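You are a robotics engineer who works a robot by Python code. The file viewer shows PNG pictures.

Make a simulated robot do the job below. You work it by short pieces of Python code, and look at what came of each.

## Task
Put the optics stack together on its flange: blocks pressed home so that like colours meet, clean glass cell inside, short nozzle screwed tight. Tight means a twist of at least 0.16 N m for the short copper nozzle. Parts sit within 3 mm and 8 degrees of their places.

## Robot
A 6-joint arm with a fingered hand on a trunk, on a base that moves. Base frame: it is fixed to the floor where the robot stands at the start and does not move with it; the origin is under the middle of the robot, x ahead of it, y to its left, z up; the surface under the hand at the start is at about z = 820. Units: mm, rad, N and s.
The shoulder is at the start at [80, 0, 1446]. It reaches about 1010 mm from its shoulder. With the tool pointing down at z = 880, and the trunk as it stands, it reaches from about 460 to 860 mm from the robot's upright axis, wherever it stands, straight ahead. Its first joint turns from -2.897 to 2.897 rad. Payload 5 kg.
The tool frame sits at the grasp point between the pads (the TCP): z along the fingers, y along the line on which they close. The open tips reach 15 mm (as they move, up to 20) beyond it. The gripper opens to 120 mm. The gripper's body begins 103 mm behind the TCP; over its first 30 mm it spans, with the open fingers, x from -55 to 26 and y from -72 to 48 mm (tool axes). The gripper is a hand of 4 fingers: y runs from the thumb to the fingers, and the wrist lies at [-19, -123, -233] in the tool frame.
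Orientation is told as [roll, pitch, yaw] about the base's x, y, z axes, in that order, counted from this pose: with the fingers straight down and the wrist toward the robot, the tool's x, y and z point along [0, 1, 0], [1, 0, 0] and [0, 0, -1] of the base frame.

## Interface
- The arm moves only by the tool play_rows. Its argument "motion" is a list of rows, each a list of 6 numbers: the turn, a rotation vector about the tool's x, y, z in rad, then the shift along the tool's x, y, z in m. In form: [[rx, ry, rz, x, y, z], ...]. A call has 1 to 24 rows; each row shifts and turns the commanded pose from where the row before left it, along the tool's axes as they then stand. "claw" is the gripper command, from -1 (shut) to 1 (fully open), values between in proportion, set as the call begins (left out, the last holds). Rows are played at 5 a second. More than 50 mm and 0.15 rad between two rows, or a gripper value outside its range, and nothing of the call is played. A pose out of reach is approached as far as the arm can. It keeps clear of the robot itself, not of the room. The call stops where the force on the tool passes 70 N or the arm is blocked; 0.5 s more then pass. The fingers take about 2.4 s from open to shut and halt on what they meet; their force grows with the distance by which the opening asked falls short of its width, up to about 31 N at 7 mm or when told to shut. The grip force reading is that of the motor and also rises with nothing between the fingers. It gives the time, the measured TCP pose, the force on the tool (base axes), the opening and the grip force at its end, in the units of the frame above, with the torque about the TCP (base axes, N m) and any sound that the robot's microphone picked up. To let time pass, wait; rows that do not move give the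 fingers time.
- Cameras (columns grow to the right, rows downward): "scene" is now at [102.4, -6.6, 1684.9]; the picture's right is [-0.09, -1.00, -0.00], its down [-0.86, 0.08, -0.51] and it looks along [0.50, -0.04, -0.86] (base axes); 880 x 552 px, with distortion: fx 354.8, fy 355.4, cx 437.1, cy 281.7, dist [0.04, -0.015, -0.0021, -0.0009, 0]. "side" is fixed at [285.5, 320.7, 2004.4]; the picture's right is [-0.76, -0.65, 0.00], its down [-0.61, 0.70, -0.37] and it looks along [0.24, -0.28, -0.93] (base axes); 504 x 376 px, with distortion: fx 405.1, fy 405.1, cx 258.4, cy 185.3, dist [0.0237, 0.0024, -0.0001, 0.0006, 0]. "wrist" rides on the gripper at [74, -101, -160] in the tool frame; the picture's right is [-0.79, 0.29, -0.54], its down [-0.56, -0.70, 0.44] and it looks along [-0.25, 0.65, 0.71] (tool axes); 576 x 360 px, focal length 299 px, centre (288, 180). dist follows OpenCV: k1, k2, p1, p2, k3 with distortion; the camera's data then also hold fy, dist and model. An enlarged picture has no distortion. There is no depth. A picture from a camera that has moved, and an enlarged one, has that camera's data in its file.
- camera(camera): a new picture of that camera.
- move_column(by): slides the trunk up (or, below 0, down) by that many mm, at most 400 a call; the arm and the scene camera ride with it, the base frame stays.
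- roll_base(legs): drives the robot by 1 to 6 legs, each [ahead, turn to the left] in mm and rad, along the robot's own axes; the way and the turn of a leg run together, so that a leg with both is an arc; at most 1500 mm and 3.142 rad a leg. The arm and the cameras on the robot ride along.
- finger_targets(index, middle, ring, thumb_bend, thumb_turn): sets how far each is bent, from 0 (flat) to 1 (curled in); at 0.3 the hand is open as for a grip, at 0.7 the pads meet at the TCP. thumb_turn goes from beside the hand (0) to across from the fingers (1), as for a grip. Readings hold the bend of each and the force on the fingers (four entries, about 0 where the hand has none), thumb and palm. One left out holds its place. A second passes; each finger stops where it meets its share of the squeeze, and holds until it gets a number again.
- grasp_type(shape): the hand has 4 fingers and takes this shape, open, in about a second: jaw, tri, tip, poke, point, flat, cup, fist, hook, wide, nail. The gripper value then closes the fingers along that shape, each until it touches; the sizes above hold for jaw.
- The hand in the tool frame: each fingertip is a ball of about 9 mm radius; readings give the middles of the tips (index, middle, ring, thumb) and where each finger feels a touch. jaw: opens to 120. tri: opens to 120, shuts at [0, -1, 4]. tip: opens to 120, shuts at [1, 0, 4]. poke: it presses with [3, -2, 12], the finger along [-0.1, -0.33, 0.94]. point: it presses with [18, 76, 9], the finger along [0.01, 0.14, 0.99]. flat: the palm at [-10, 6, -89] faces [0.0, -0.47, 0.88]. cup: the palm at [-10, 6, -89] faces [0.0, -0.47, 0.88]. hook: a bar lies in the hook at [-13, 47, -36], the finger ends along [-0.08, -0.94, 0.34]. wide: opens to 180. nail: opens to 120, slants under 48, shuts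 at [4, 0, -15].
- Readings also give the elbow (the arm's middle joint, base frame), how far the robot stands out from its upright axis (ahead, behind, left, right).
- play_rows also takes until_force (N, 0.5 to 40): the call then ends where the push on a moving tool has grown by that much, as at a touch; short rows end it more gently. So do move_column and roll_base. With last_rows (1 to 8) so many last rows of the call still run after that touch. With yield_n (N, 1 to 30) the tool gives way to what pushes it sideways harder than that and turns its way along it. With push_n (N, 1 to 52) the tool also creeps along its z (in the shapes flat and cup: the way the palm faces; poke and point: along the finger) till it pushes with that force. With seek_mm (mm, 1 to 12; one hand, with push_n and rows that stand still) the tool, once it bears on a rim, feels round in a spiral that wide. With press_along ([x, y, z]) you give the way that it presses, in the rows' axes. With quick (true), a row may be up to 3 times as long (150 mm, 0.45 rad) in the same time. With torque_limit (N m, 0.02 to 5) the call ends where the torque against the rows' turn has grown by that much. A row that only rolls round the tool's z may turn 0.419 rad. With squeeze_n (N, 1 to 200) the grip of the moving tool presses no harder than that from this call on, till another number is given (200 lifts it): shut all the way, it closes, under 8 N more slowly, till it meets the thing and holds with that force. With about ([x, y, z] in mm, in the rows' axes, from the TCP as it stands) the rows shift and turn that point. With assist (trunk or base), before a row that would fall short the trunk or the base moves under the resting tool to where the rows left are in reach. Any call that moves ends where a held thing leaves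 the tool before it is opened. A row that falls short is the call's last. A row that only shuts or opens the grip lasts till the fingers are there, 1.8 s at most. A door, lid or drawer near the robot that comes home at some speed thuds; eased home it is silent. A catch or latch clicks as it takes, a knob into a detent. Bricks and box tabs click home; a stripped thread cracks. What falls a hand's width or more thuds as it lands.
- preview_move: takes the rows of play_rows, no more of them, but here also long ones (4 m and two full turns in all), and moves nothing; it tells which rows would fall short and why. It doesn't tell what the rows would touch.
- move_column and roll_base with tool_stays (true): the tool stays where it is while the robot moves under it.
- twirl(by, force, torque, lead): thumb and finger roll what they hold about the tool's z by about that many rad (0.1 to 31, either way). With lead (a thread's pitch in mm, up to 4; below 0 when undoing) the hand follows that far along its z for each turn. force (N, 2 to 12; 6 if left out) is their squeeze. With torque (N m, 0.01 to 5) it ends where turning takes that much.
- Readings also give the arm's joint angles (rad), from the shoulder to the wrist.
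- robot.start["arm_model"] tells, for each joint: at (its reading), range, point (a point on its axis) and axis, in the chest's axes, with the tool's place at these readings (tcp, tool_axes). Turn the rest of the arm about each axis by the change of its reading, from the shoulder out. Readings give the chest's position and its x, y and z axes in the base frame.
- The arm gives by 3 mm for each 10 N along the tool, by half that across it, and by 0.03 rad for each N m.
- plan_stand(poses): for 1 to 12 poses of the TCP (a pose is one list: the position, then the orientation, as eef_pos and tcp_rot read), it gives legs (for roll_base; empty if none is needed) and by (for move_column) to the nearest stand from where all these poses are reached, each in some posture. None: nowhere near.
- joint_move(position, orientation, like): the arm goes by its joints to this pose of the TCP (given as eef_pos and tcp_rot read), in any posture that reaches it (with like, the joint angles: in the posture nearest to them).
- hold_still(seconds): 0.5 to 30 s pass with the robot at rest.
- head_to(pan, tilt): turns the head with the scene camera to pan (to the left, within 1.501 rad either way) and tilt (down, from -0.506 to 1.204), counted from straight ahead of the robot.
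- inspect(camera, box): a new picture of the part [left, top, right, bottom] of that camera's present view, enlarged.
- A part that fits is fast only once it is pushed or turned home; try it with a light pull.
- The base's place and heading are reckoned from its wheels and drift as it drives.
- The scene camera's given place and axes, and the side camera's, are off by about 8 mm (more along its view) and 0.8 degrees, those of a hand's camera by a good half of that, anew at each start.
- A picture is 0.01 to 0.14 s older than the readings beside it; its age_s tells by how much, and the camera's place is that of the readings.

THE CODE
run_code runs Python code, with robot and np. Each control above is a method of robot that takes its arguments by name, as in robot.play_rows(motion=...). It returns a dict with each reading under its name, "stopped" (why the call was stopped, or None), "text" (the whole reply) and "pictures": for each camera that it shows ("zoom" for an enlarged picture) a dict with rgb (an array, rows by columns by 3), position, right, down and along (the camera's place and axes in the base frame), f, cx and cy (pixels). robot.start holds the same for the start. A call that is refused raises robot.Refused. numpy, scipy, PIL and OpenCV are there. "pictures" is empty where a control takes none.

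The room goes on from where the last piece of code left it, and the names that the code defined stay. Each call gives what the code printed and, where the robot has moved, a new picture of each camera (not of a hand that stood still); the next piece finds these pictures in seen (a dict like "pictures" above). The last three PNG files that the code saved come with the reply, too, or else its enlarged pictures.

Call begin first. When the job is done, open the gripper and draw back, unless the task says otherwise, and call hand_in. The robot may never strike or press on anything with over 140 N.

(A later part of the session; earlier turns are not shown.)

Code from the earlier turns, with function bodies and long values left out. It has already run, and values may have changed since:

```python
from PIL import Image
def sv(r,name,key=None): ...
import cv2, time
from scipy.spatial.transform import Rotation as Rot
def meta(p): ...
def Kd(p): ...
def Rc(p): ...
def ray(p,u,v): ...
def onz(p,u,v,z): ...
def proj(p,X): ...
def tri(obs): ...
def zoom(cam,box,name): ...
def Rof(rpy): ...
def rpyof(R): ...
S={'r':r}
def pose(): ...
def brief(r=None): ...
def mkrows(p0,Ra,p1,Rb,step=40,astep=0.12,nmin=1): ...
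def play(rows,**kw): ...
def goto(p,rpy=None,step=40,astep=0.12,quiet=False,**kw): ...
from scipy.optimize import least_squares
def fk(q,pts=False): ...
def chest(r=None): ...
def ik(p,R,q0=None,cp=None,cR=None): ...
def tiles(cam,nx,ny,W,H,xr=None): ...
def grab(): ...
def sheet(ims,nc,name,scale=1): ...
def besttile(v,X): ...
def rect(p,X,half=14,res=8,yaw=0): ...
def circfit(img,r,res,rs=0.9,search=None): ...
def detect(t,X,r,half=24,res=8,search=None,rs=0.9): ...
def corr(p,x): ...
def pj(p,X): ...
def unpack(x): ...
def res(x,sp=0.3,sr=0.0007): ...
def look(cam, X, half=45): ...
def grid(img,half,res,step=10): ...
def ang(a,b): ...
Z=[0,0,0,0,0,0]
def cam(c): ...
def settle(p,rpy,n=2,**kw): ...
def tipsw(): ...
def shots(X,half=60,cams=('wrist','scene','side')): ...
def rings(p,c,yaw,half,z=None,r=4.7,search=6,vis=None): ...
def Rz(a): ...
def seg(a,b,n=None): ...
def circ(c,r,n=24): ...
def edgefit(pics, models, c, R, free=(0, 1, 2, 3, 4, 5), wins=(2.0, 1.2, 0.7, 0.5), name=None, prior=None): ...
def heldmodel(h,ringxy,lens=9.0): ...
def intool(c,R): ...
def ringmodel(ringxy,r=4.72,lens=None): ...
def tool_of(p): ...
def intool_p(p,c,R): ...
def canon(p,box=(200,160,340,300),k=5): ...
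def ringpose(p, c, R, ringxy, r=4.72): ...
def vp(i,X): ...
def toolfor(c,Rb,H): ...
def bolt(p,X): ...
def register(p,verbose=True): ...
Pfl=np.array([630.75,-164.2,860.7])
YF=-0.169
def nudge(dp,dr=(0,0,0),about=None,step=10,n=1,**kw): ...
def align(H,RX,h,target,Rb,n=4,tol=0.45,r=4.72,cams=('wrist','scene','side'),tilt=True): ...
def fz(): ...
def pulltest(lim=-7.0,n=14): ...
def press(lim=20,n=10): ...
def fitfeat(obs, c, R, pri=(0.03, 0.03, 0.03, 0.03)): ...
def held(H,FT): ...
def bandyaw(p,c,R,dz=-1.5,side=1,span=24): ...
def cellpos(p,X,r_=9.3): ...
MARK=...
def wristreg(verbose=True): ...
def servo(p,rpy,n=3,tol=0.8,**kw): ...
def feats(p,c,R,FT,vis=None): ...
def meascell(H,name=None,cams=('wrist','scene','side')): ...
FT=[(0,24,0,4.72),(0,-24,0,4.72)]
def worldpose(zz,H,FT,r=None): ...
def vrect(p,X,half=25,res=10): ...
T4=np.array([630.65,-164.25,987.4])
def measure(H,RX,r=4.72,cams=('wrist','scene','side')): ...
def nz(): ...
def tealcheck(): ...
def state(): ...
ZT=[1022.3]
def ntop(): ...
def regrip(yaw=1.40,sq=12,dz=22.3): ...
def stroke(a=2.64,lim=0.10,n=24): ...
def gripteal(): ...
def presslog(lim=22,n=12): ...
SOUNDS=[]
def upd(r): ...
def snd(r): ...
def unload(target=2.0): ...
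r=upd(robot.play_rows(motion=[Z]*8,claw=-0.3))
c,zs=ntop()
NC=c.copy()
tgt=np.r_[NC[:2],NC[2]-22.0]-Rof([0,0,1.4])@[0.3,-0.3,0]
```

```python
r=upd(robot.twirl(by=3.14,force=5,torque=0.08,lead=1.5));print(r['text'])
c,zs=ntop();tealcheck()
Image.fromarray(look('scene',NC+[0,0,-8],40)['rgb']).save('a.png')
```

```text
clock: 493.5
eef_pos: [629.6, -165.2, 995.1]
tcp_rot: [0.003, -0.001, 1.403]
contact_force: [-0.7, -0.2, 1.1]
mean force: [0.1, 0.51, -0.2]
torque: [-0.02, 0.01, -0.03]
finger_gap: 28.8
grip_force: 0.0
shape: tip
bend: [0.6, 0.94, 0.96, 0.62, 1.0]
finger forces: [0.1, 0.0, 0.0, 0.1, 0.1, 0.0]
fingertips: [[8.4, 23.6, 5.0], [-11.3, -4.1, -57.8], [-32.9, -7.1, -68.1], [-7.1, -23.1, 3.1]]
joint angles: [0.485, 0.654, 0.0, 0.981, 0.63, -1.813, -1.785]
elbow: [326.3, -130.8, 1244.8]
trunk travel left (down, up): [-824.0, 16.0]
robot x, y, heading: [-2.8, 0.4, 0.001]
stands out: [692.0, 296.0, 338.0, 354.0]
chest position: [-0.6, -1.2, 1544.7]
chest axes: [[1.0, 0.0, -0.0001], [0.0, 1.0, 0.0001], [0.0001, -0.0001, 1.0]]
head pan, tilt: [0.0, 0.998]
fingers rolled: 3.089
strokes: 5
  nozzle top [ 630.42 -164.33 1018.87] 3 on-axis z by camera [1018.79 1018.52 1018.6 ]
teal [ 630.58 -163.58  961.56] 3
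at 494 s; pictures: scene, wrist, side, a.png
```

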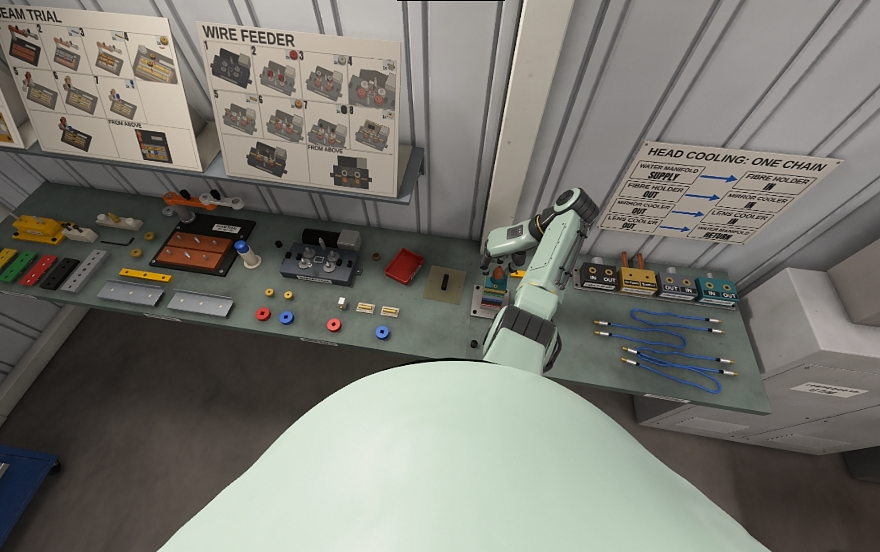

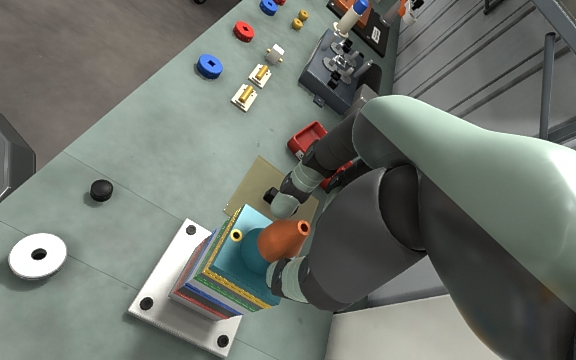

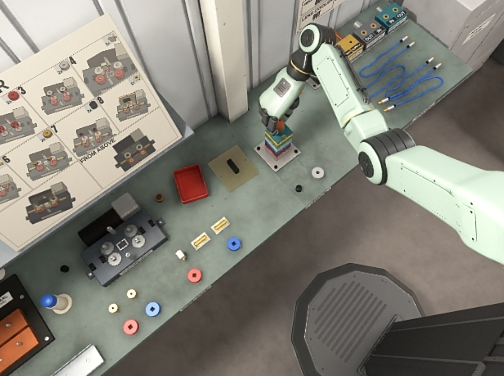

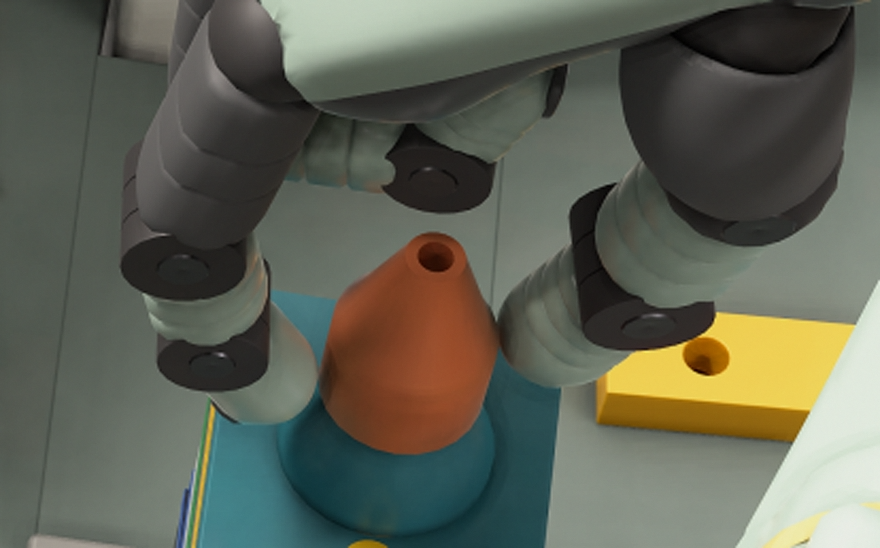

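```python
for i in range(5):
    r=upd(robot.twirl(by=3.14,force=5,torque=0.08,lead=2.0));brief();snd(r)
    print({k:r[k] for k in r if k not in robot.start and k not in ('touch','mean force')})
    c,zs=ntop()
    if r['stopped'] or 'heard' in r or r['fingers rolled']<2.6 or ZT[-2]-ZT[-1]<0.4: break
tealcheck()
Image.fromarray(look('scene',NC+[0,0,-15],40)['rgb']).save('a.png')
```

```text
** HEARD pop at 518.1
t 518.1 pos [630.2, -166.4, 993.6] rot [0.004, -0.003, 1.403] F [0.2, 0.4, 0.2] T [0.0, -0.04, -0.02] gap 44.4 grip 0.0 ff [0.0, 0.0, 0.0, 0.1, 0.0, 0.0] stop the twist at the wrist rose to the torque asked for
{'heard': 'pop', 'fingers rolled': 3.124, 'strokes': 6}
  nozzle top [ 630.61 -164.4  1017.27] 2 on-axis z by camera [1017.13 1017.41]
teal [ 630.68 -163.74  961.3 ] 2
at 518 s; pictures: scene, wrist, side, a.png
```

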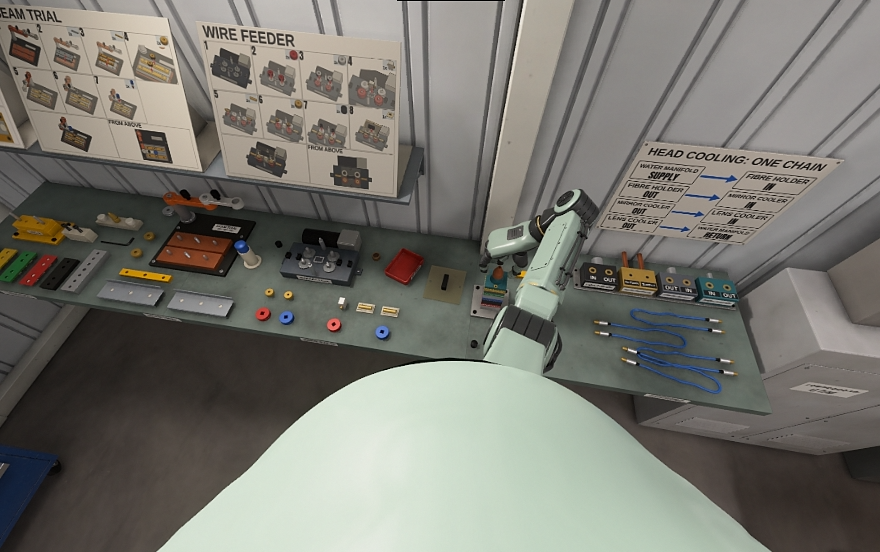

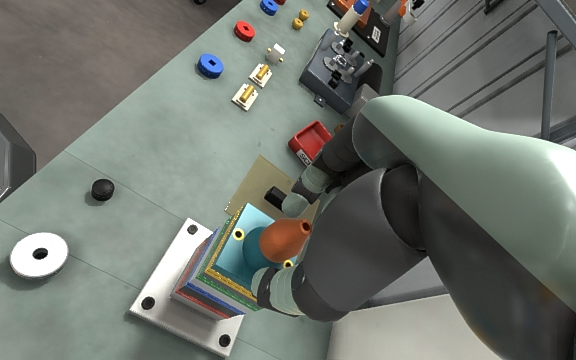

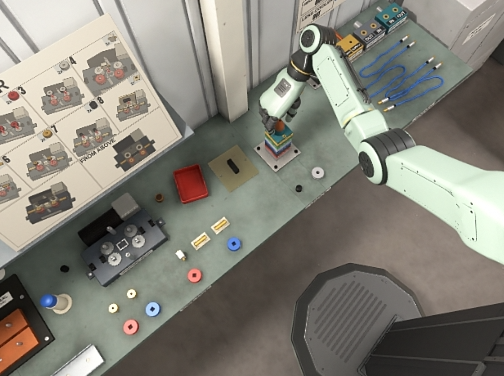

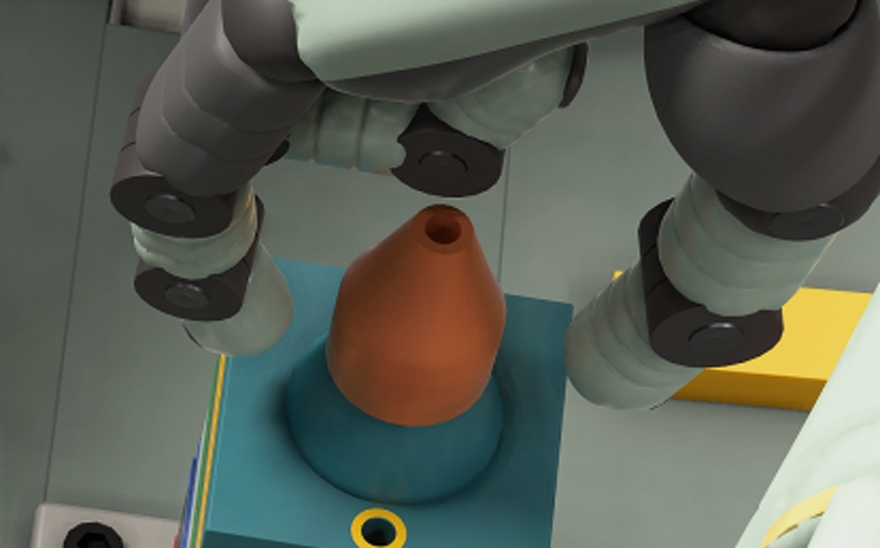

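```python
NC=c.copy()
tgt=np.r_[NC[:2],NC[2]-22.3]-Rof([0,0,1.4])@[0.3,-0.3,0];print(tgt)
servo(tgt,[0,0,1.4],n=3,tol=0.6,step=2,until_force=2)
def tq(n=6):
    T=[];Fs=[]
    for i in range(n):
        r=upd(robot.play_rows(motion=[Z]));T.append(r['torque']);Fs.append(r['contact_force'])
    print('   yaw %.3f'%r['tcp_rot'][2],'T',np.round(np.mean(T,0),3).tolist(),'sd %.3f'%np.std(np.array(T)[:,2]),'F',np.mean(Fs,0),'gap',r['finger_gap'],'grip',r['grip_force'],'tips',r['fingertips'][0],r['fingertips'][3])
    return np.mean(T,0)[2]
T0=tq(8)
r=upd(robot.play_rows(motion=[Z]*2,claw=-0.44,squeeze_n=20))
r=upd(robot.play_rows(motion=[Z]*7,claw=-1,squeeze_n=20));brief();print(r.get('touch'))
tq(6)
Image.fromarray(look('scene',NC+[0,0,-15],40)['rgb']).save('a.png')
```

```text
[ 630.95 -164.16  994.97]
  true [ 630.21 -165.91  994.84] [0.002, -0.0032, 1.4025] read [ 629.44 -166.24  994.88] ['b', 'c', 'd', 'roll'] max res 0.31
  true [ 631.26 -163.31  994.92] [0.0014, -0.0025, 1.4041] read [ 630.66 -163.38  994.15] ['b', 'c', 'd', 'roll'] max res 0.29
  true [ 630.4  -164.59  994.82] [0.0012, -0.0034, 1.4041] read [ 630.63 -165.83  995.43] ['b', 'c', 'd', 'roll'] max res 0.32
  true [ 631.6  -164.73  995.87] [0.0007, -0.0024, 1.404] read [ 631.09 -165.17  995.58] ['b', 'c', 'd', 'roll'] max res 0.29
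   yaw 1.403 T [-0.006, -0.006, 0.0] sd 0.019 F [ 0.03 -0.05  0.04] gap 44.4 grip 0.1 tips [1.1, 31.4, 5.0] [0.9, -33.0, 2.4]
    ** HEARD snap at 523.9
t 526.1 pos [630.5, -165.1, 993.6] rot [0.004, -0.003, 1.401] F [0.4, -0.6, -0.1] T [0.01, -0.04, -0.12] gap 22.3 grip 20.0 ff [19.1, 0.0, 0.0, 0.0, 18.9, 0.0] stop None
[[0.9, 13.4, 4.9], None, None, [-1.5, -14.0, 2.4]]
   yaw 1.401 T [0.003, 0.002, -0.063] sd 0.016 F [-0.02  0.32 -0.1 ] gap 22.3 grip 20.0 tips [0.9, 19.7, 5.4] [1.8, -19.9, 3.8]
at 528 s; pictures: scene, wrist, side, a.png
```

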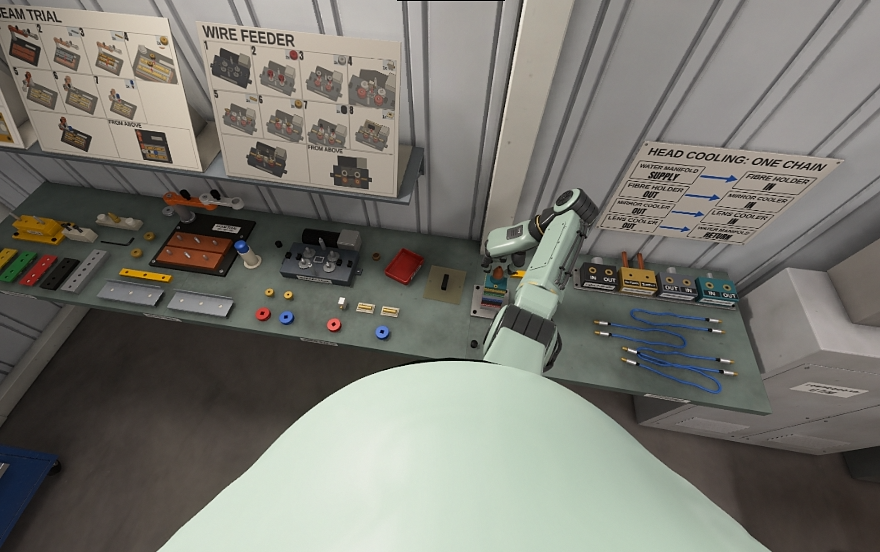

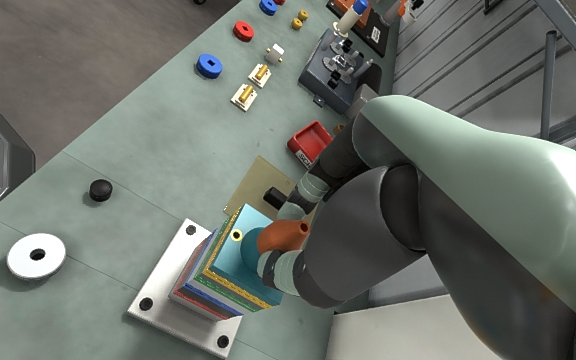

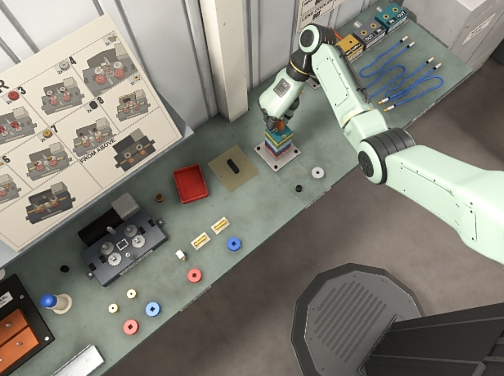

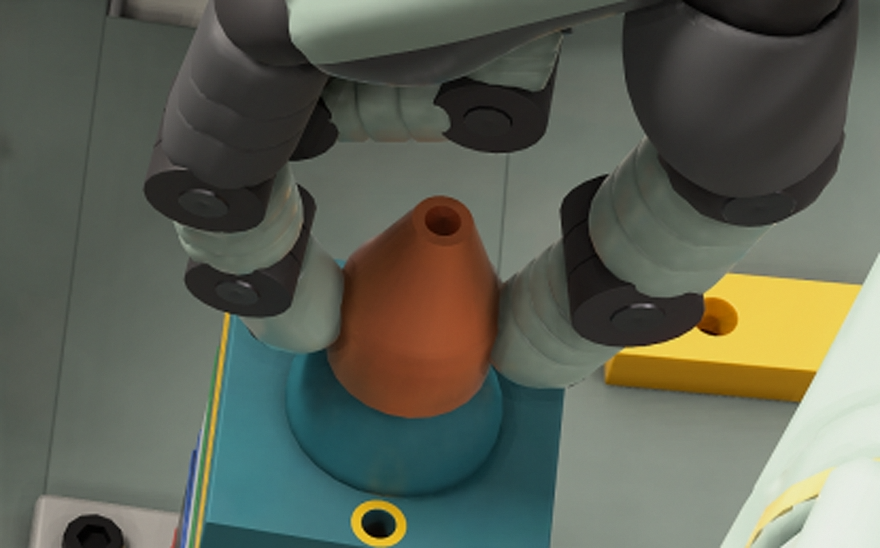

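```python
curve=[]
for i in range(14):
    r=upd(robot.play_rows(motion=[[0,0,0.02,0,0,0]]*2,about=[0.3,0,0],torque_limit=0.15))
    if r['stopped']: print(r['stopped'])
    t=tq(4);curve.append((S['r']['tcp_rot'][2],t))
    if t>0.22: break
print(S['r'].get('touch'))
Image.fromarray(look('scene',NC+[0,0,-15],40)['rgb']).save('a.png')
```

```text
yaw 1.365 T [-0.008, -0.005, -0.035] sd 0.022 F [ 0.28 -1.63 -1.35] gap 22.1 grip 19.7 tips [0.9, 19.7, 5.4] [0.6, -21.8, 2.5]
   yaw 1.324 T [-0.015, -0.005, -0.015] sd 0.011 F [ 0.4  -0.85 -0.38] gap 21.3 grip 20.5 tips [1.9, 19.8, 4.8] [-0.4, -19.8, 4.0]
   yaw 1.284 T [-0.012, 0.002, 0.035] sd 0.011 F [ 0.15 -1.8  -1.35] gap 20.4 grip 19.8 tips [1.9, 19.8, 4.8] [0.1, -20.0, 4.2]
   yaw 1.249 T [-0.025, -0.005, 0.122] sd 0.016 F [-0.08 -2.2  -1.15] gap 20.3 grip 20.4 tips [1.4, 19.1, 5.3] [-0.5, -21.4, 4.4]
   yaw 1.208 T [0.005, -0.022, 0.14] sd 0.025 F [ 1.15 -1.1  -0.1 ] gap 20.4 grip 20.2 tips [1.4, 19.1, 5.3] [1.1, -19.5, 4.1]
    ** HEARD pop at 538.7
   yaw 1.169 T [-0.005, 0.015, 0.115] sd 0.018 F [ 0.35 -0.92  0.23] gap 20.4 grip 20.0 tips [1.4, 19.1, 5.3] [1.1, -19.5, 4.1]
   yaw 1.126 T [0.002, 0.002, 0.14] sd 0.025 F [-1.   -1.23  0.07] gap 20.3 grip 19.7 tips [1.4, 19.1, 5.3] [0.2, -19.5, 3.7]
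   yaw 1.089 T [0.015, 0.015, 0.165] sd 0.017 F [-0.68 -0.57 -0.42] gap 20.3 grip 20.1 tips [1.4, 19.1, 5.3] [0.2, -19.5, 3.7]
   yaw 1.048 T [0.028, -0.003, 0.172] sd 0.023 F [-0.47 -1.28  0.57] gap 20.3 grip 20.2 tips [1.4, 19.1, 5.3] [0.2, -19.5, 3.7]
   yaw 1.010 T [0.02, -0.012, 0.192] sd 0.015 F [-0.25 -0.6   0.1 ] gap 20.4 grip 20.0 tips [1.4, 19.1, 5.3] [1.2, -20.4, 4.0]
   yaw 0.973 T [0.012, 0.01, 0.212] sd 0.011 F [-0.82 -1.92 -0.28] gap 20.4 grip 20.1 tips [1.4, 19.1, 5.3] [1.2, -20.4, 4.0]
   yaw 0.927 T [0.005, 0.005, 0.215] sd 0.018 F [-0.73 -0.48 -0.1 ] gap 20.4 grip 20.6 tips [1.4, 19.1, 5.3] [1.2, -20.4, 4.0]
   yaw 0.892 T [0.0, -0.01, 0.235] sd 0.023 F [-0.67 -1.85  0.48] gap 20.4 grip 20.2 tips [1.4, 19.1, 5.3] [1.2, -20.4, 4.0]
[[1.2, 13.9, 5.8], None, None, [2.1, -13.9, 4.5]]
at 553 s; pictures: scene, wrist, side, a.png
```

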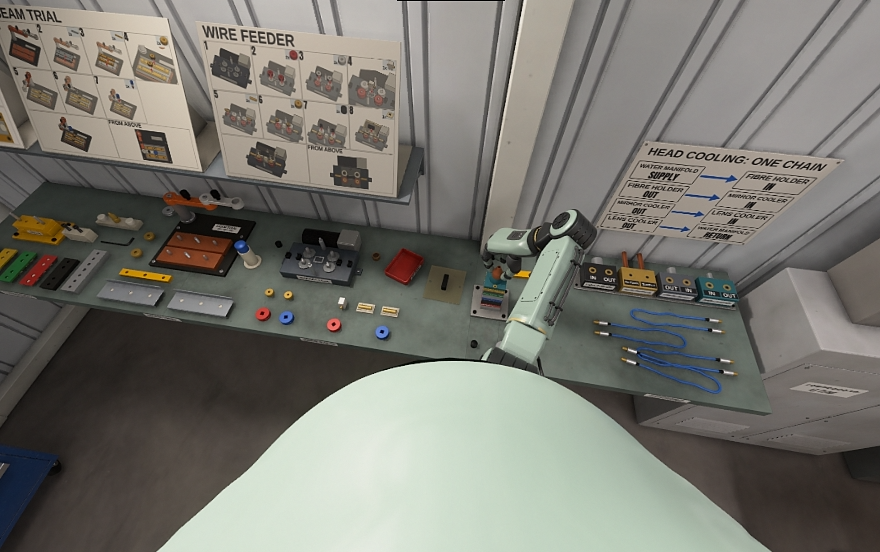

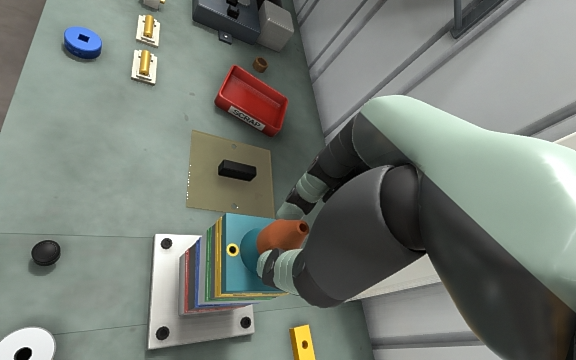

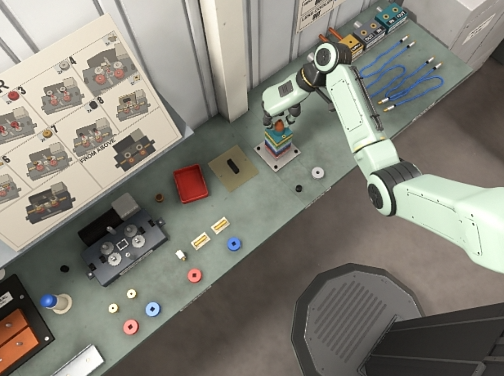

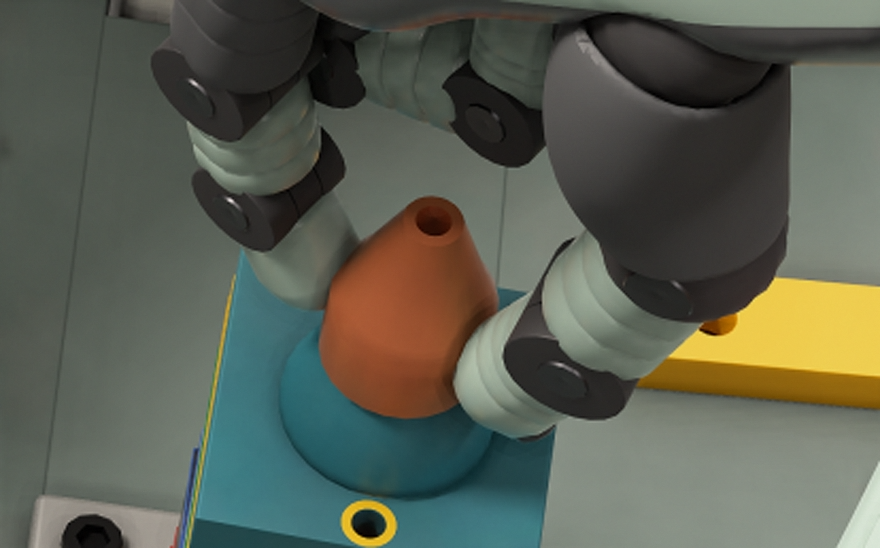

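```python
def tealpose():
    zs={k:register(look(k,Pfl+[0,0,60],82),False) for k in ('wrist','scene','side')}
    c0=np.array([630.65,-164.25,961.5]);R=Rz(1.39)
    ys=[]
    for it in range(2):
        ys=[y[0] for y in (bandyaw2(zs[k],c0,R) for k in ('scene','side')) if y is not None and y[1]<0.1]
        if ys: R=Rz(np.mean(ys))
    ob=[(q,Q,u_) for q in zs.values() for Q,u_ in feats(q,c0,R,FT)]
    c,R,e=fitfeat(ob,c0,R,(0.03,0.03,0.03,1));print('  teal',c,'yaw',np.round(ys,4).tolist(),len(ob));return c,R,zs
def bandyaw2(p,c,R):
    # upper edge of the teal block's yellow band on the side that faces the robot
    yaw=Rot.from_matrix(R).as_euler('xyz')[2]
    X=c+R@[0,29.3,-12.5];img,P=rect(p,X,24,8,yaw);I=cv2.GaussianBlur(img.astype(np.float32),(0,0),1)
    yl=I[...,0]-I[...,2];n=img.shape[0];w=yl[:,n//2-30:n//2+40];g=-np.gradient(w,axis=1)
    lvl=0.5*(np.median(w[:,-5:])+np.median(w.max(1)));xs=[];rs=[]
    for i in range(n):
        j=np.where(w[i]>lvl)[0]
        if len(j) and j[-1]<w.shape[1]-1:
            j=j[-1];xs.append(j+(w[i,j]-lvl)/(w[i,j]-w[i,j+1]));rs.append(i)
    if len(xs)<n/2: return None
    xs=np.array(xs);rs=np.array(rs);f=least_squares(lambda x:x[0]+x[1]*(rs-n/2)-xs,[np.median(xs),0],loss='cauchy',f_scale=0.7)
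    return yaw+np.arctan(f.x[1]),np.median(np.abs(f.fun))/8
tq(6);tealpose()
print('unload')
for i in range(6):
    r=upd(robot.play_rows(motion=[[0,0,-0.015,0,0,0]]*2,about=[0.3,0,0]));t=tq(4)
    if t<0.06: break
tealpose()
print('load')
for i in range(8):
    r=upd(robot.play_rows(motion=[[0,0,0.015,0,0,0]]*2,about=[0.3,0,0],torque_limit=0.15));t=tq(4)
    if t>0.235: break
tq(8);tealpose()
Image.fromarray(look('scene',T4+[0,0,-45],62)['rgb']).save('a.png')
```

```text
yaw 0.892 T [0.007, -0.008, 0.247] sd 0.021 F [-0.43 -1.23  0.37] gap 20.4 grip 20.5 tips [1.4, 19.1, 5.3] [1.2, -20.4, 4.0]
  teal [ 630.42 -163.29  961.72] yaw [1.3556, 1.3533] 3
unload
   yaw 0.917 T [-0.005, -0.002, 0.185] sd 0.029 F [ 0.38 -2.17  0.1 ] gap 20.3 grip 20.5 tips [1.4, 19.1, 5.3] [1.2, -20.4, 4.0]
   yaw 0.950 T [0.015, -0.008, 0.158] sd 0.013 F [ 0.67 -1.08 -0.02] gap 20.4 grip 19.9 tips [1.4, 19.1, 5.3] [2.5, -19.9, 3.8]
   yaw 0.976 T [-0.002, -0.005, 0.115] sd 0.029 F [ 1.05 -1.43  0.  ] gap 20.9 grip 19.8 tips [1.4, 19.1, 5.3] [2.5, -19.9, 3.8]
   yaw 1.004 T [0.002, -0.025, 0.035] sd 0.009 F [ 1.05 -1.43 -0.38] gap 21.2 grip 19.9 tips [1.4, 19.1, 5.3] [2.4, -18.9, 3.2]
  teal [ 630.16 -163.25  961.36] yaw [1.36, 1.359] 3
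load
   yaw 0.972 T [0.008, -0.01, 0.032] sd 0.015 F [ 0.78 -2.25  0.15] gap 21.2 grip 20.0 tips [1.4, 19.1, 5.3] [1.0, -20.1, 2.9]
   yaw 0.946 T [0.04, -0.025, 0.078] sd 0.018 F [ 0.1  -0.45  0.42] gap 21.3 grip 19.8 tips [1.4, 19.1, 5.3] [1.8, -20.5, 3.3]
   yaw 0.921 T [0.03, -0.015, 0.098] sd 0.008 F [-1.07 -1.05 -0.03] gap 21.3 grip 20.4 tips [1.4, 19.1, 5.3] [1.8, -20.5, 3.3]
   yaw 0.887 T [0.01, -0.005, 0.145] sd 0.011 F [-0.7 -0.8 -0.1] gap 20.8 grip 19.9 tips [1.4, 19.1, 5.3] [-0.4, -21.1, 3.7]
   yaw 0.859 T [0.005, -0.008, 0.178] sd 0.020 F [-0.57 -0.23  0.12] gap 21.0 grip 20.0 tips [4.0, 19.6, 4.6] [-0.4, -21.1, 3.7]
   yaw 0.832 T [0.01, -0.008, 0.245] sd 0.009 F [ 0.   -1.27  0.1 ] gap 20.6 grip 20.0 tips [1.0, 19.0, 4.8] [-0.4, -21.1, 3.7]
   yaw 0.830 T [0.011, -0.008, 0.259] sd 0.024 F [-0.35 -0.89  0.51] gap 20.6 grip 20.1 tips [1.0, 19.0, 4.8] [-0.4, -21.1, 3.7]
  teal [ 630.34 -163.86  961.27] yaw [1.3499, 1.3504] 3
at 576 s; pictures: scene, wrist, side, a.png
```

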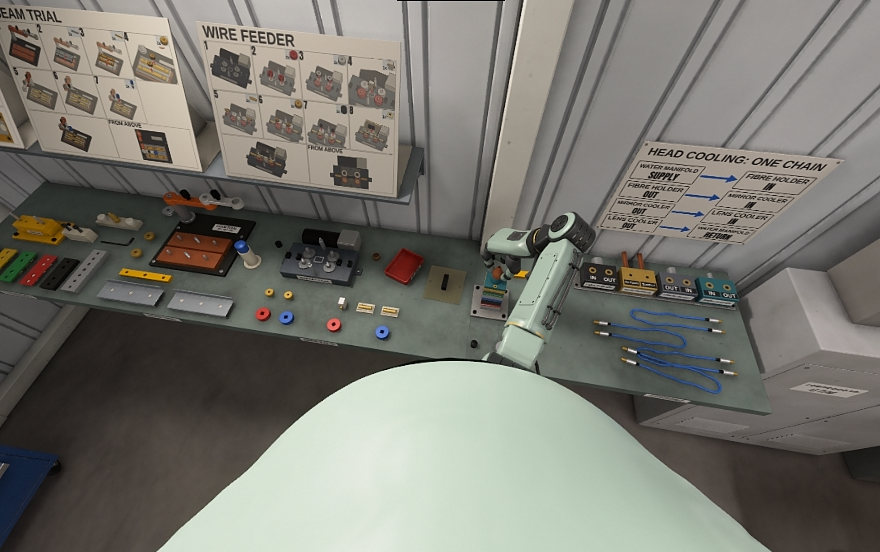

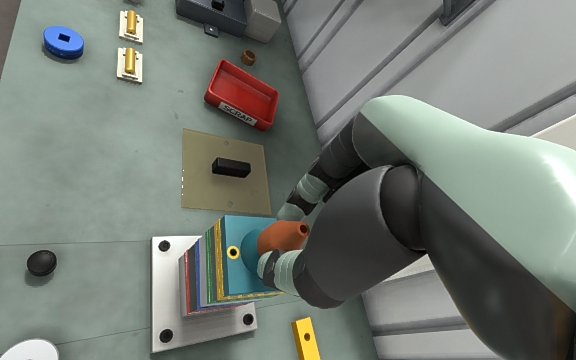

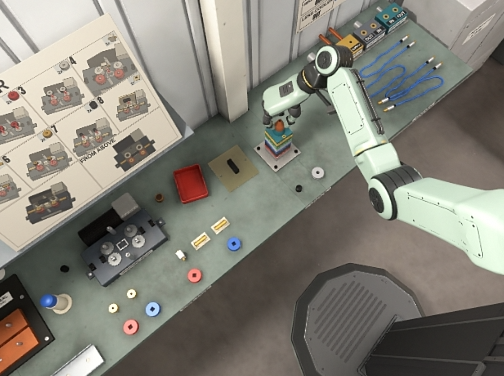

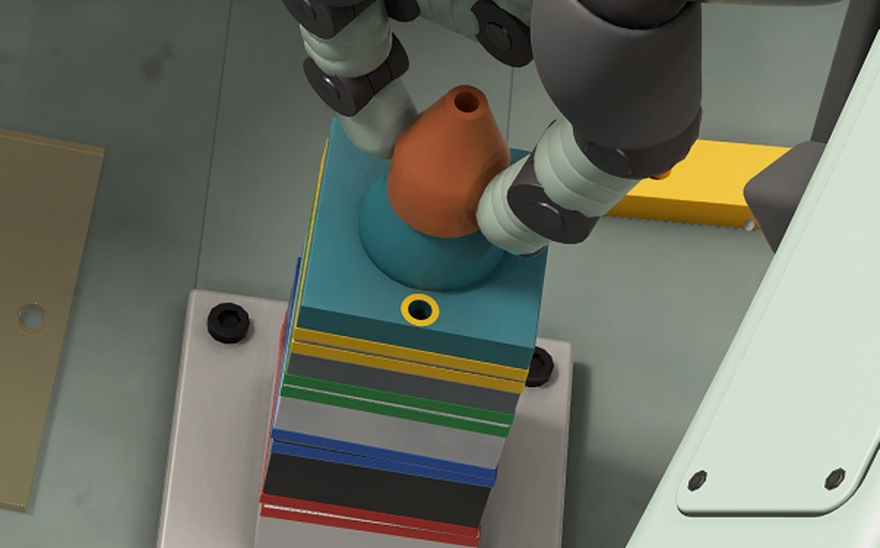

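```python
r=upd(robot.play_rows(motion=[[0,0,-0.02,0,0,0]]*5,about=[0.3,0,0]));tq(3)
r=upd(robot.play_rows(motion=[Z]*5,claw=-0.15));brief()
nudge([0,0,25],step=6,until_force=4);nudge([0,0,32],step=10);brief()
r=upd(robot.grasp_type(shape='tri'));print(r['fingertips'])
r=upd(robot.play_rows(motion=[Z]*5,claw=0.25,squeeze_n=200));
goto([630.6,-165,1050],[0,0,1.36],astep=0.1)
c,R,zs=tealpose();ntop()
yt_=Rot.from_matrix(R).as_euler('xyz')[2]
Image.fromarray(look('scene',T4+[0,0,-55],66)['rgb']).save('a.png')
```

```text
yaw 0.927 T [-0.01, -0.013, 0.133] sd 0.019 F [ 1.7  -2.03  0.  ] gap 20.6 grip 20.1 tips [2.3, 18.9, 5.3] [1.9, -20.8, 3.6]
t 581.9 pos [630.4, -163.0, 994.0] rot [0.008, 0.002, 0.922] F [1.0, 0.1, -0.1] T [-0.03, 0.01, 0.01] gap 51.7 grip 0.1 ff [0.0, 0.0, 0.1, 0.1, 0.1, 0.0] stop None
t 584.6 pos [629.6, -162.6, 1051.8] rot [0.005, 0.001, 0.922] F [0.0, -0.1, -0.4] T [0.0, 0.01, -0.03] gap 51.7 grip 0.0 ff [0.0, 0.0, 0.0, 0.1, 0.0, 0.0] stop None
[[10.7, 68.1, 4.4], [-12.5, 64.9, 4.8], [-33.5, -7.3, -66.0], [-0.6, -69.6, 1.2]]
t 589.0 pos [630.2, -165.2, 1049.7] rot [0.0, -0.001, 1.364] F [0.2, 0.3, 0.5] T [-0.02, -0.04, 0.02] gap 73.8 grip 0.0 ff [0.1, 0.0, 0.0, 0.0, 0.1, 0.0] stop None
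  teal [ 630.31 -163.84  961.33] yaw [1.3542, 1.3543] 3
  nozzle top [ 630.26 -163.91 1017.39] 3 on-axis z by camera [1017.41 1016.76 1016.44]
at 589 s; pictures: scene, wrist, side, a.png
```

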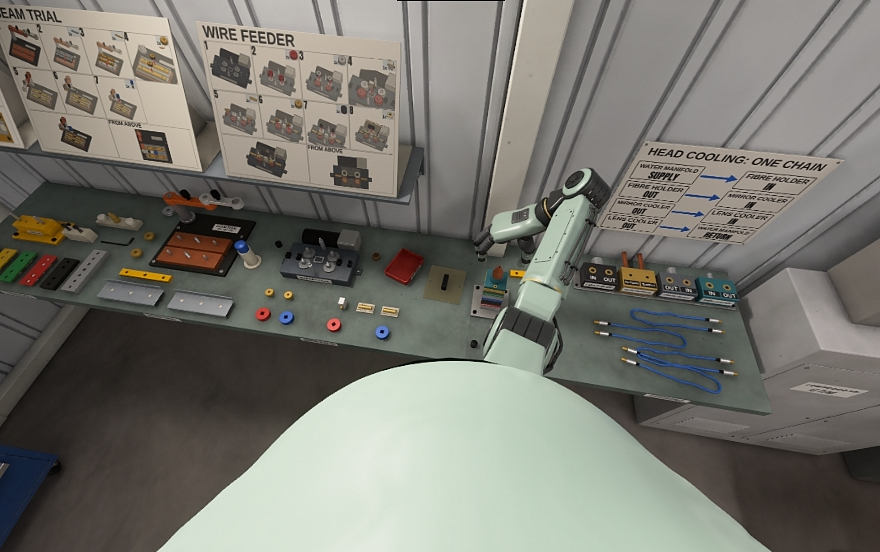

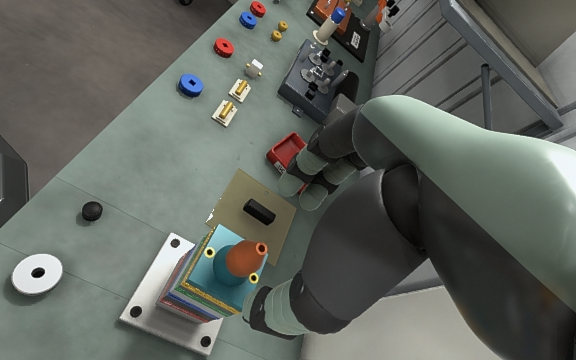

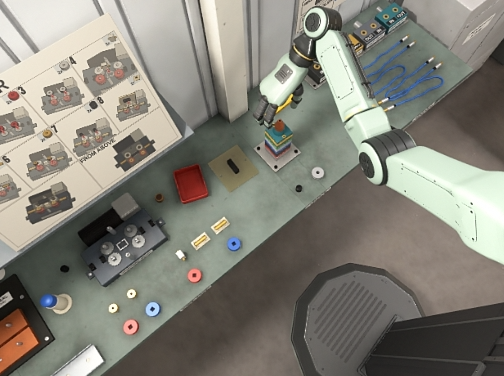

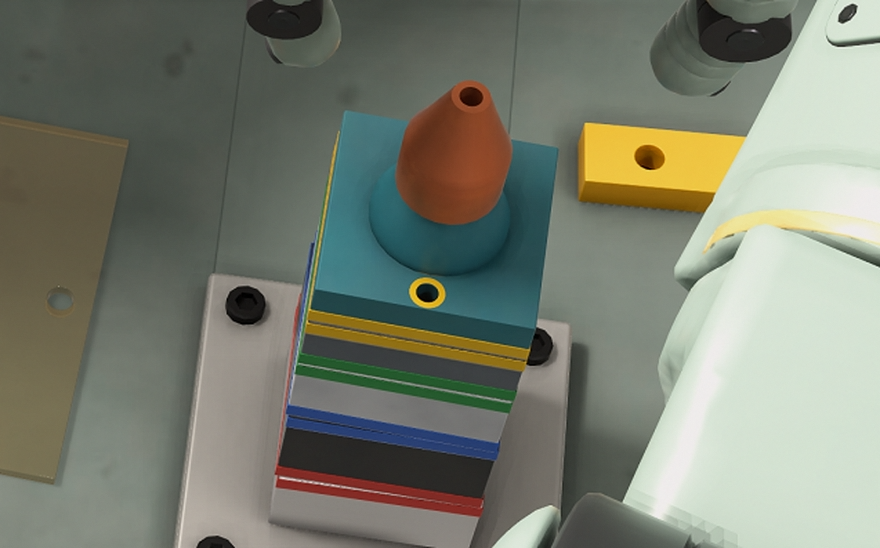

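```python
y0=1.354
servo([630.4,-164.7,1000],[0,0,y0],n=1,step=8,until_force=3)
servo([630.4,-164.7,975],[0,0,y0],n=1,step=6,until_force=3)
servo([630.4,-164.7,961],[0,0,y0],n=2,tol=0.8,step=4,until_force=3);brief()
r=upd(robot.play_rows(motion=[Z]*3,claw=0.03))
r=upd(robot.play_rows(motion=[Z]*6,claw=-1));brief();print(r.get('touch'))
tq(3);c,R,zs=tealpose()
n0=len(SOUNDS)
for i in range(5):
    y=Rot.from_matrix(R).as_euler('xyz')[2]
    if y>1.383: break
    nudge([0,0,0],[0,0,0.015],about=np.array([630.6,-164.2,961]),n=2);t=tq(3);c,R,zs=tealpose()
    if t<-0.22: break
print(SOUNDS)
Image.fromarray(look('scene',T4+[0,0,-55],66)['rgb']).save('a.png')
```

```text
true [ 631.92 -166.14 1051.06] [-0.0023, -0.0029, 1.366] read [ 631.53 -167.07 1051.01] ['b', 'c', 'd', 'roll'] max res 0.31
  true [ 629.78 -165.62 1000.2 ] [-0.0013, -0.0026, 1.3549] read [ 628.81 -165.42 1000.51] ['b', 'c', 'd', 'roll'] max res 0.29
  true [ 629.78 -165.62 1000.2 ] [-0.0013, -0.0026, 1.3549] read [ 628.81 -165.42 1000.51] ['b', 'c', 'd', 'roll'] max res 0.29
  true [ 631.67 -164.42  975.71] [0.0004, -0.0024, 1.3548] read [ 630.78 -164.62  975.99] ['b', 'c', 'd', 'roll'] max res 0.32
  true [ 631.67 -164.41  975.69] [0.0003, -0.0023, 1.3548] read [ 630.78 -164.62  975.99] ['b', 'c', 'd', 'roll'] max res 0.32
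  true [ 629.53 -164.99  960.46] [0.001, -0.0031, 1.3549] read [ 629.01 -165.02  959.5 ] ['b', 'c', 'd', 'roll'] max res 0.32
  true [ 630.33 -165.14  960.52] [-0.0003, -0.0032, 1.3545] read [ 629.43 -166.06  961.28] ['b', 'c', 'd', 'roll'] max res 0.32
t 594.5 pos [628.7, -165.6, 959.9] rot [0.004, -0.002, 1.351] F [0.7, 0.5, 0.4] T [0.0, -0.02, -0.01] gap 73.8 grip 0.0 ff [0.1, 0.1, 0.0, 0.0, 0.0, 0.1] stop None
    ** HEARD snap at 595.9
t 597.9 pos [628.7, -165.5, 959.9] rot [0.004, -0.001, 1.351] F [-1.0, 1.9, -0.1] T [-0.07, 0.05, 0.05] gap 48.9 grip 31.3 ff [14.9, 14.4, 0.0, 0.1, 28.9, 0.0] stop None
[[10.8, 29.5, 5.3], [-10.8, 29.4, 5.1], None, [-0.1, -28.5, 3.0]]
   yaw 1.351 T [-0.053, 0.033, -0.01] sd 0.000 F [-1.3   0.3  -0.23] gap 48.9 grip 31.1 tips [10.6, 35.7, 4.9] [0.3, -34.6, 3.0]
  teal [ 630.27 -164.3   961.45] yaw [1.3535, 1.3539] 3
   yaw 1.360 T [-0.057, 0.03, -0.033] sd 0.012 F [-0.53  0.47 -0.03] gap 48.7 grip 30.4 tips [10.7, 35.4, 5.0] [0.3, -34.6, 3.0]
  teal [ 630.07 -164.21  961.63] yaw [1.3544, 1.3548] 3
   yaw 1.378 T [-0.007, 0.023, -0.03] sd 0.000 F [-1.    0.23  0.57] gap 48.7 grip 31.2 tips [10.7, 35.4, 5.0] [0.3, -34.6, 3.0]
  teal [ 630.32 -164.53  961.53] yaw [1.3728, 1.3743] 3
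   yaw 1.391 T [-0.01, 0.03, -0.073] sd 0.005 F [-0.47 -0.23 -0.03] gap 48.2 grip 31.1 tips [12.6, 35.4, 4.6] [0.3, -34.6, 3.0]
  teal [ 630.44 -164.53  961.57] yaw [1.3931, 1.3931] 3
[(518.1, 'pop'), (523.9, 'snap'), (538.7, 'pop'), (595.9, 'snap')]
at 604 s; pictures: scene, wrist, side, a.png
```

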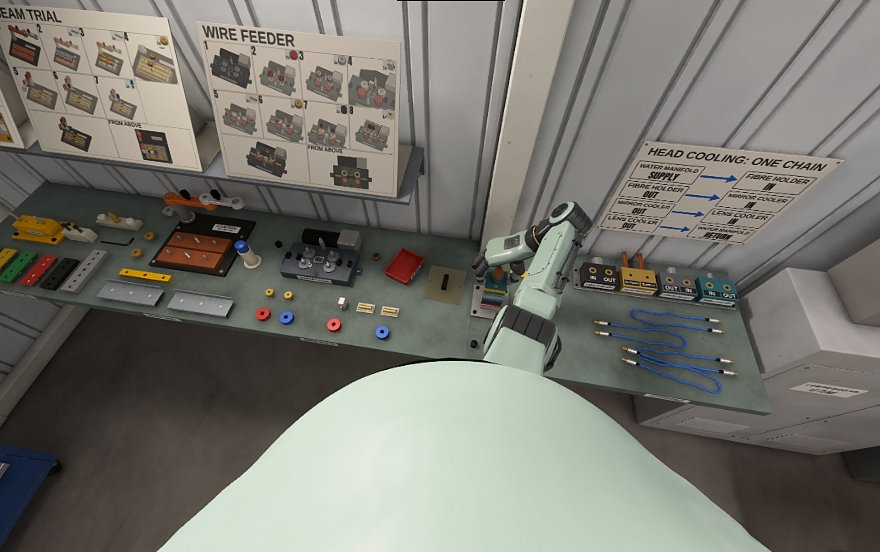

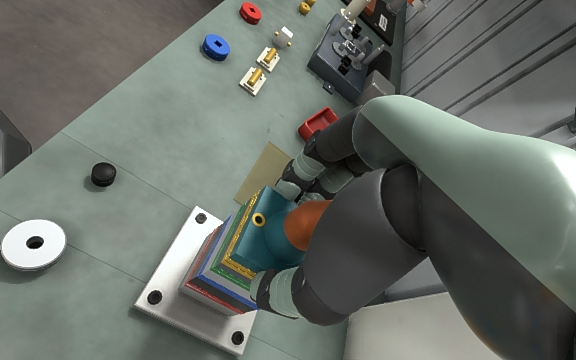

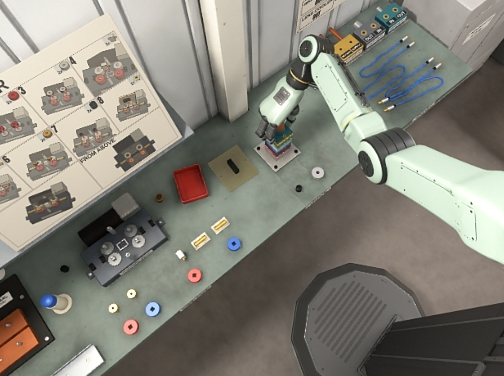

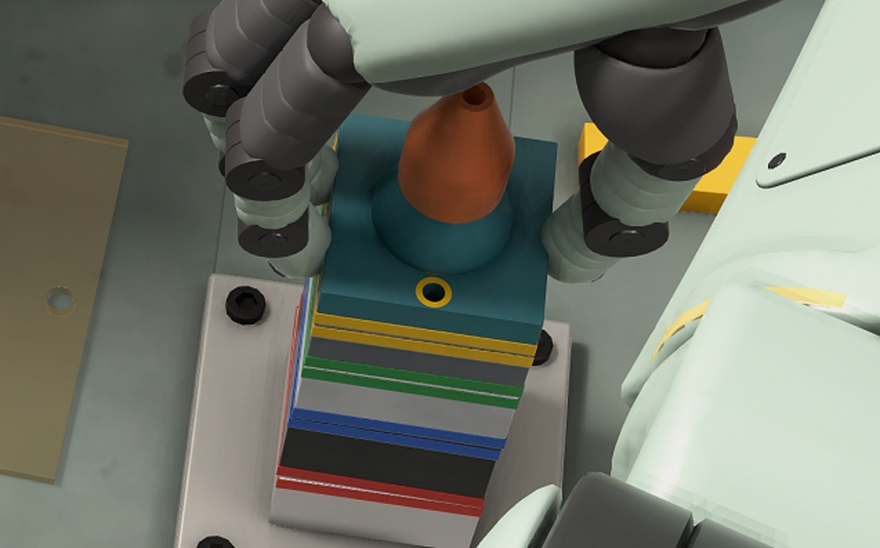

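```python
def blockyaws(p=None):
    p=p or register(look('scene',Pfl+[0,0,45],66),False);out={}
    for nm,z,ch,up in [('flange',856.7,'r',-1),('dark',864.7,'r',1),('darktop',890.7,'b',-1),('white',899,'b',1),('whitetop',919,'g',-1),('grey',927.2,'g',1),('greytop',941.4,'y',-1),('teal',949.4,'y',1)]:
        X=np.array([630.6,-164.2,z])+Rz(YF)@[-29.3,0,0];img,P=rect(p,X,24,8,YF);I=cv2.GaussianBlur(img.astype(np.float32),(0,0),1)
        m={'r':I[...,0]-I[...,1],'b':I[...,2]-I[...,0],'g':I[...,1]-I[...,0],'y':I[...,0]-I[...,2]}[ch]
        n=img.shape[0];w=m[n//2-16:n//2+16].T
        if up<0: w=w[:,::-1]
        g=np.gradient(w,axis=1);g=np.clip(g,0,None)**3;e=(g*np.arange(32)).sum(1)/(g.sum(1)+1e-9)
        if up<0: e=31-e
        cols=np.arange(n)-n/2;f=least_squares(lambda x:x[0]+x[1]*cols-e,[16,0],loss='cauchy',f_scale=0.7)
        out[nm]=(round(float(-np.arctan(f.x[1])),4),round(float((15.5-f.x[0])/8),2))
    print('  yaw vs flange, edge offset:',out);return p
p=blockyaws()
presslog(25)
p=blockyaws();print(SOUNDS)
Image.fromarray(p['rgb']).save('a.png')
```

```text
yaw vs flange, edge offset: {'flange': (-0.002, -0.37), 'dark': (0.0116, 1.24), 'darktop': (-0.021, -0.34), 'white': (-0.0053, 1.43), 'whitetop': (-0.0093, -0.59), 'grey': (-0.0042, 1.47), 'greytop': (-0.0044, -0.78), 'teal': (-0.0091, 1.48)}
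   F [-0.66  0.14  0.15]
   F [-0.93  0.37  4.03]
   F [-1.39 -0.4   8.1 ]
   F [-2.05  0.09 14.07]
   F [-0.65  0.55 18.05]
   F [-1.47 -0.34 21.33]
   F [-2.79  0.68 24.12]
   F [-1.78  1.06 25.66]
t 614.6 pos [629.6, -166.7, 957.6] rot [-0.008, 0.002, 1.395] F [-2.1, 1.6, 25.0] T [-0.01, 0.12, 0.03] gap 48.6 grip 31.4 ff [16.9, 16.5, 0.0, 0.0, 32.6, 0.1] stop None
  yaw vs flange, edge offset: {'flange': (-0.0016, -0.36), 'dark': (0.0175, 1.2), 'darktop': (-0.0206, -0.33), 'white': (-0.0041, 1.47), 'whitetop': (-0.0088, -0.55), 'grey': (-0.0032, 1.52), 'greytop': (-0.0038, -0.76), 'teal': (-0.0084, 1.51)}
[(518.1, 'pop'), (523.9, 'snap'), (538.7, 'pop'), (595.9, 'snap')]
at 615 s; pictures: scene, wrist, side, a.png
```

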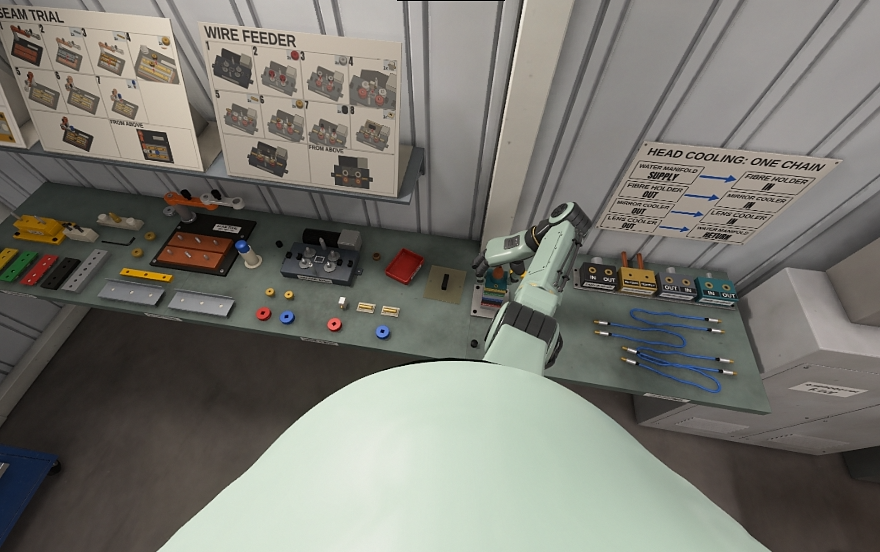

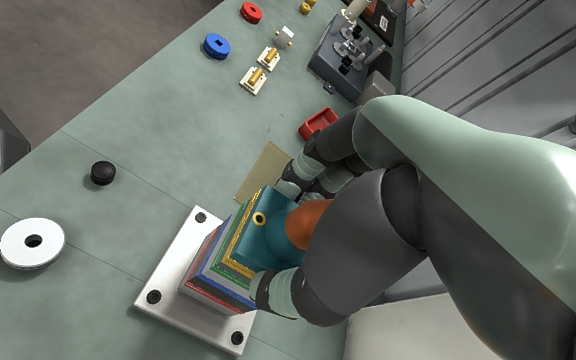

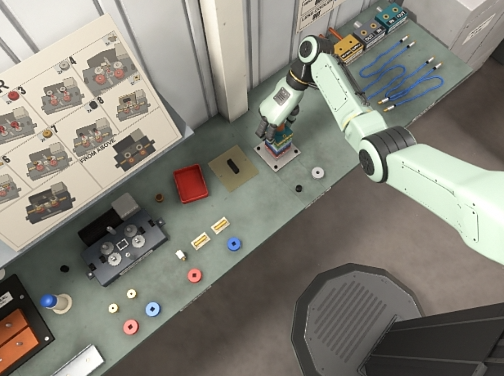

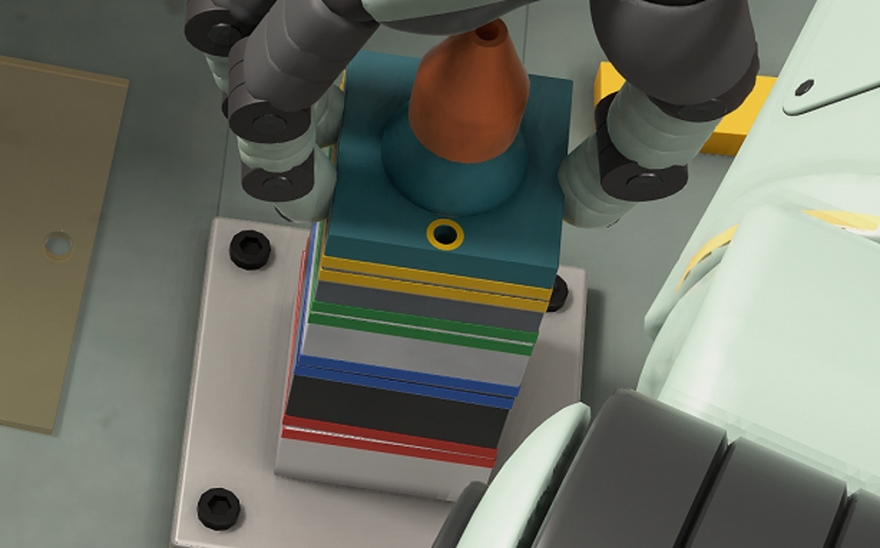

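```python
unload(0)
for i in range(12):
    f=fz();print('F',f,'z',S['r']['eef_pos'][2])
    if f[2]<-5:
        c,R,zs=tealpose()
        if c[2]>962.6: break
    if f[2]<-12: break
    nudge([f[0]*0.12*(abs(f[0])>1.2),f[1]*0.12*(abs(f[1])>1.2),1.2],step=0.6)
p=blockyaws();print(SOUNDS)
Image.fromarray(p['rgb']).save('a.png')
```

```text
unloaded [ 1.92 -1.55  1.4 ]
F [ 2.53 -1.62  0.46] z 959.7
F [ 2.15 -0.29 -0.34] z 959.9
F [ 0.77  0.19 -2.84] z 960.0
F [ 0.2   0.24 -5.12] z 960.8
  teal [ 630.11 -164.19  962.02] yaw [1.3931, 1.3931] 3
F [ 0.13 -0.14 -4.9 ] z 960.8
F [-0.25  0.04 -6.59] z 961.3
  teal [ 631.11 -164.64  964.08] yaw [1.3926, 1.3942] 3
  yaw vs flange, edge offset: {'flange': (-0.0017, -0.34), 'dark': (0.0228, 1.14), 'darktop': (-0.0207, -0.32), 'white': (-0.0053, -1.82), 'whitetop': (-0.0087, 1.51), 'grey': (-0.0075, -0.43), 'greytop': (-0.0047, 1.38), 'teal': (-0.0065, -0.46)}
[(518.1, 'pop'), (523.9, 'snap'), (538.7, 'pop'), (595.9, 'snap')]
at 631 s; pictures: scene, wrist, side, a.png
```

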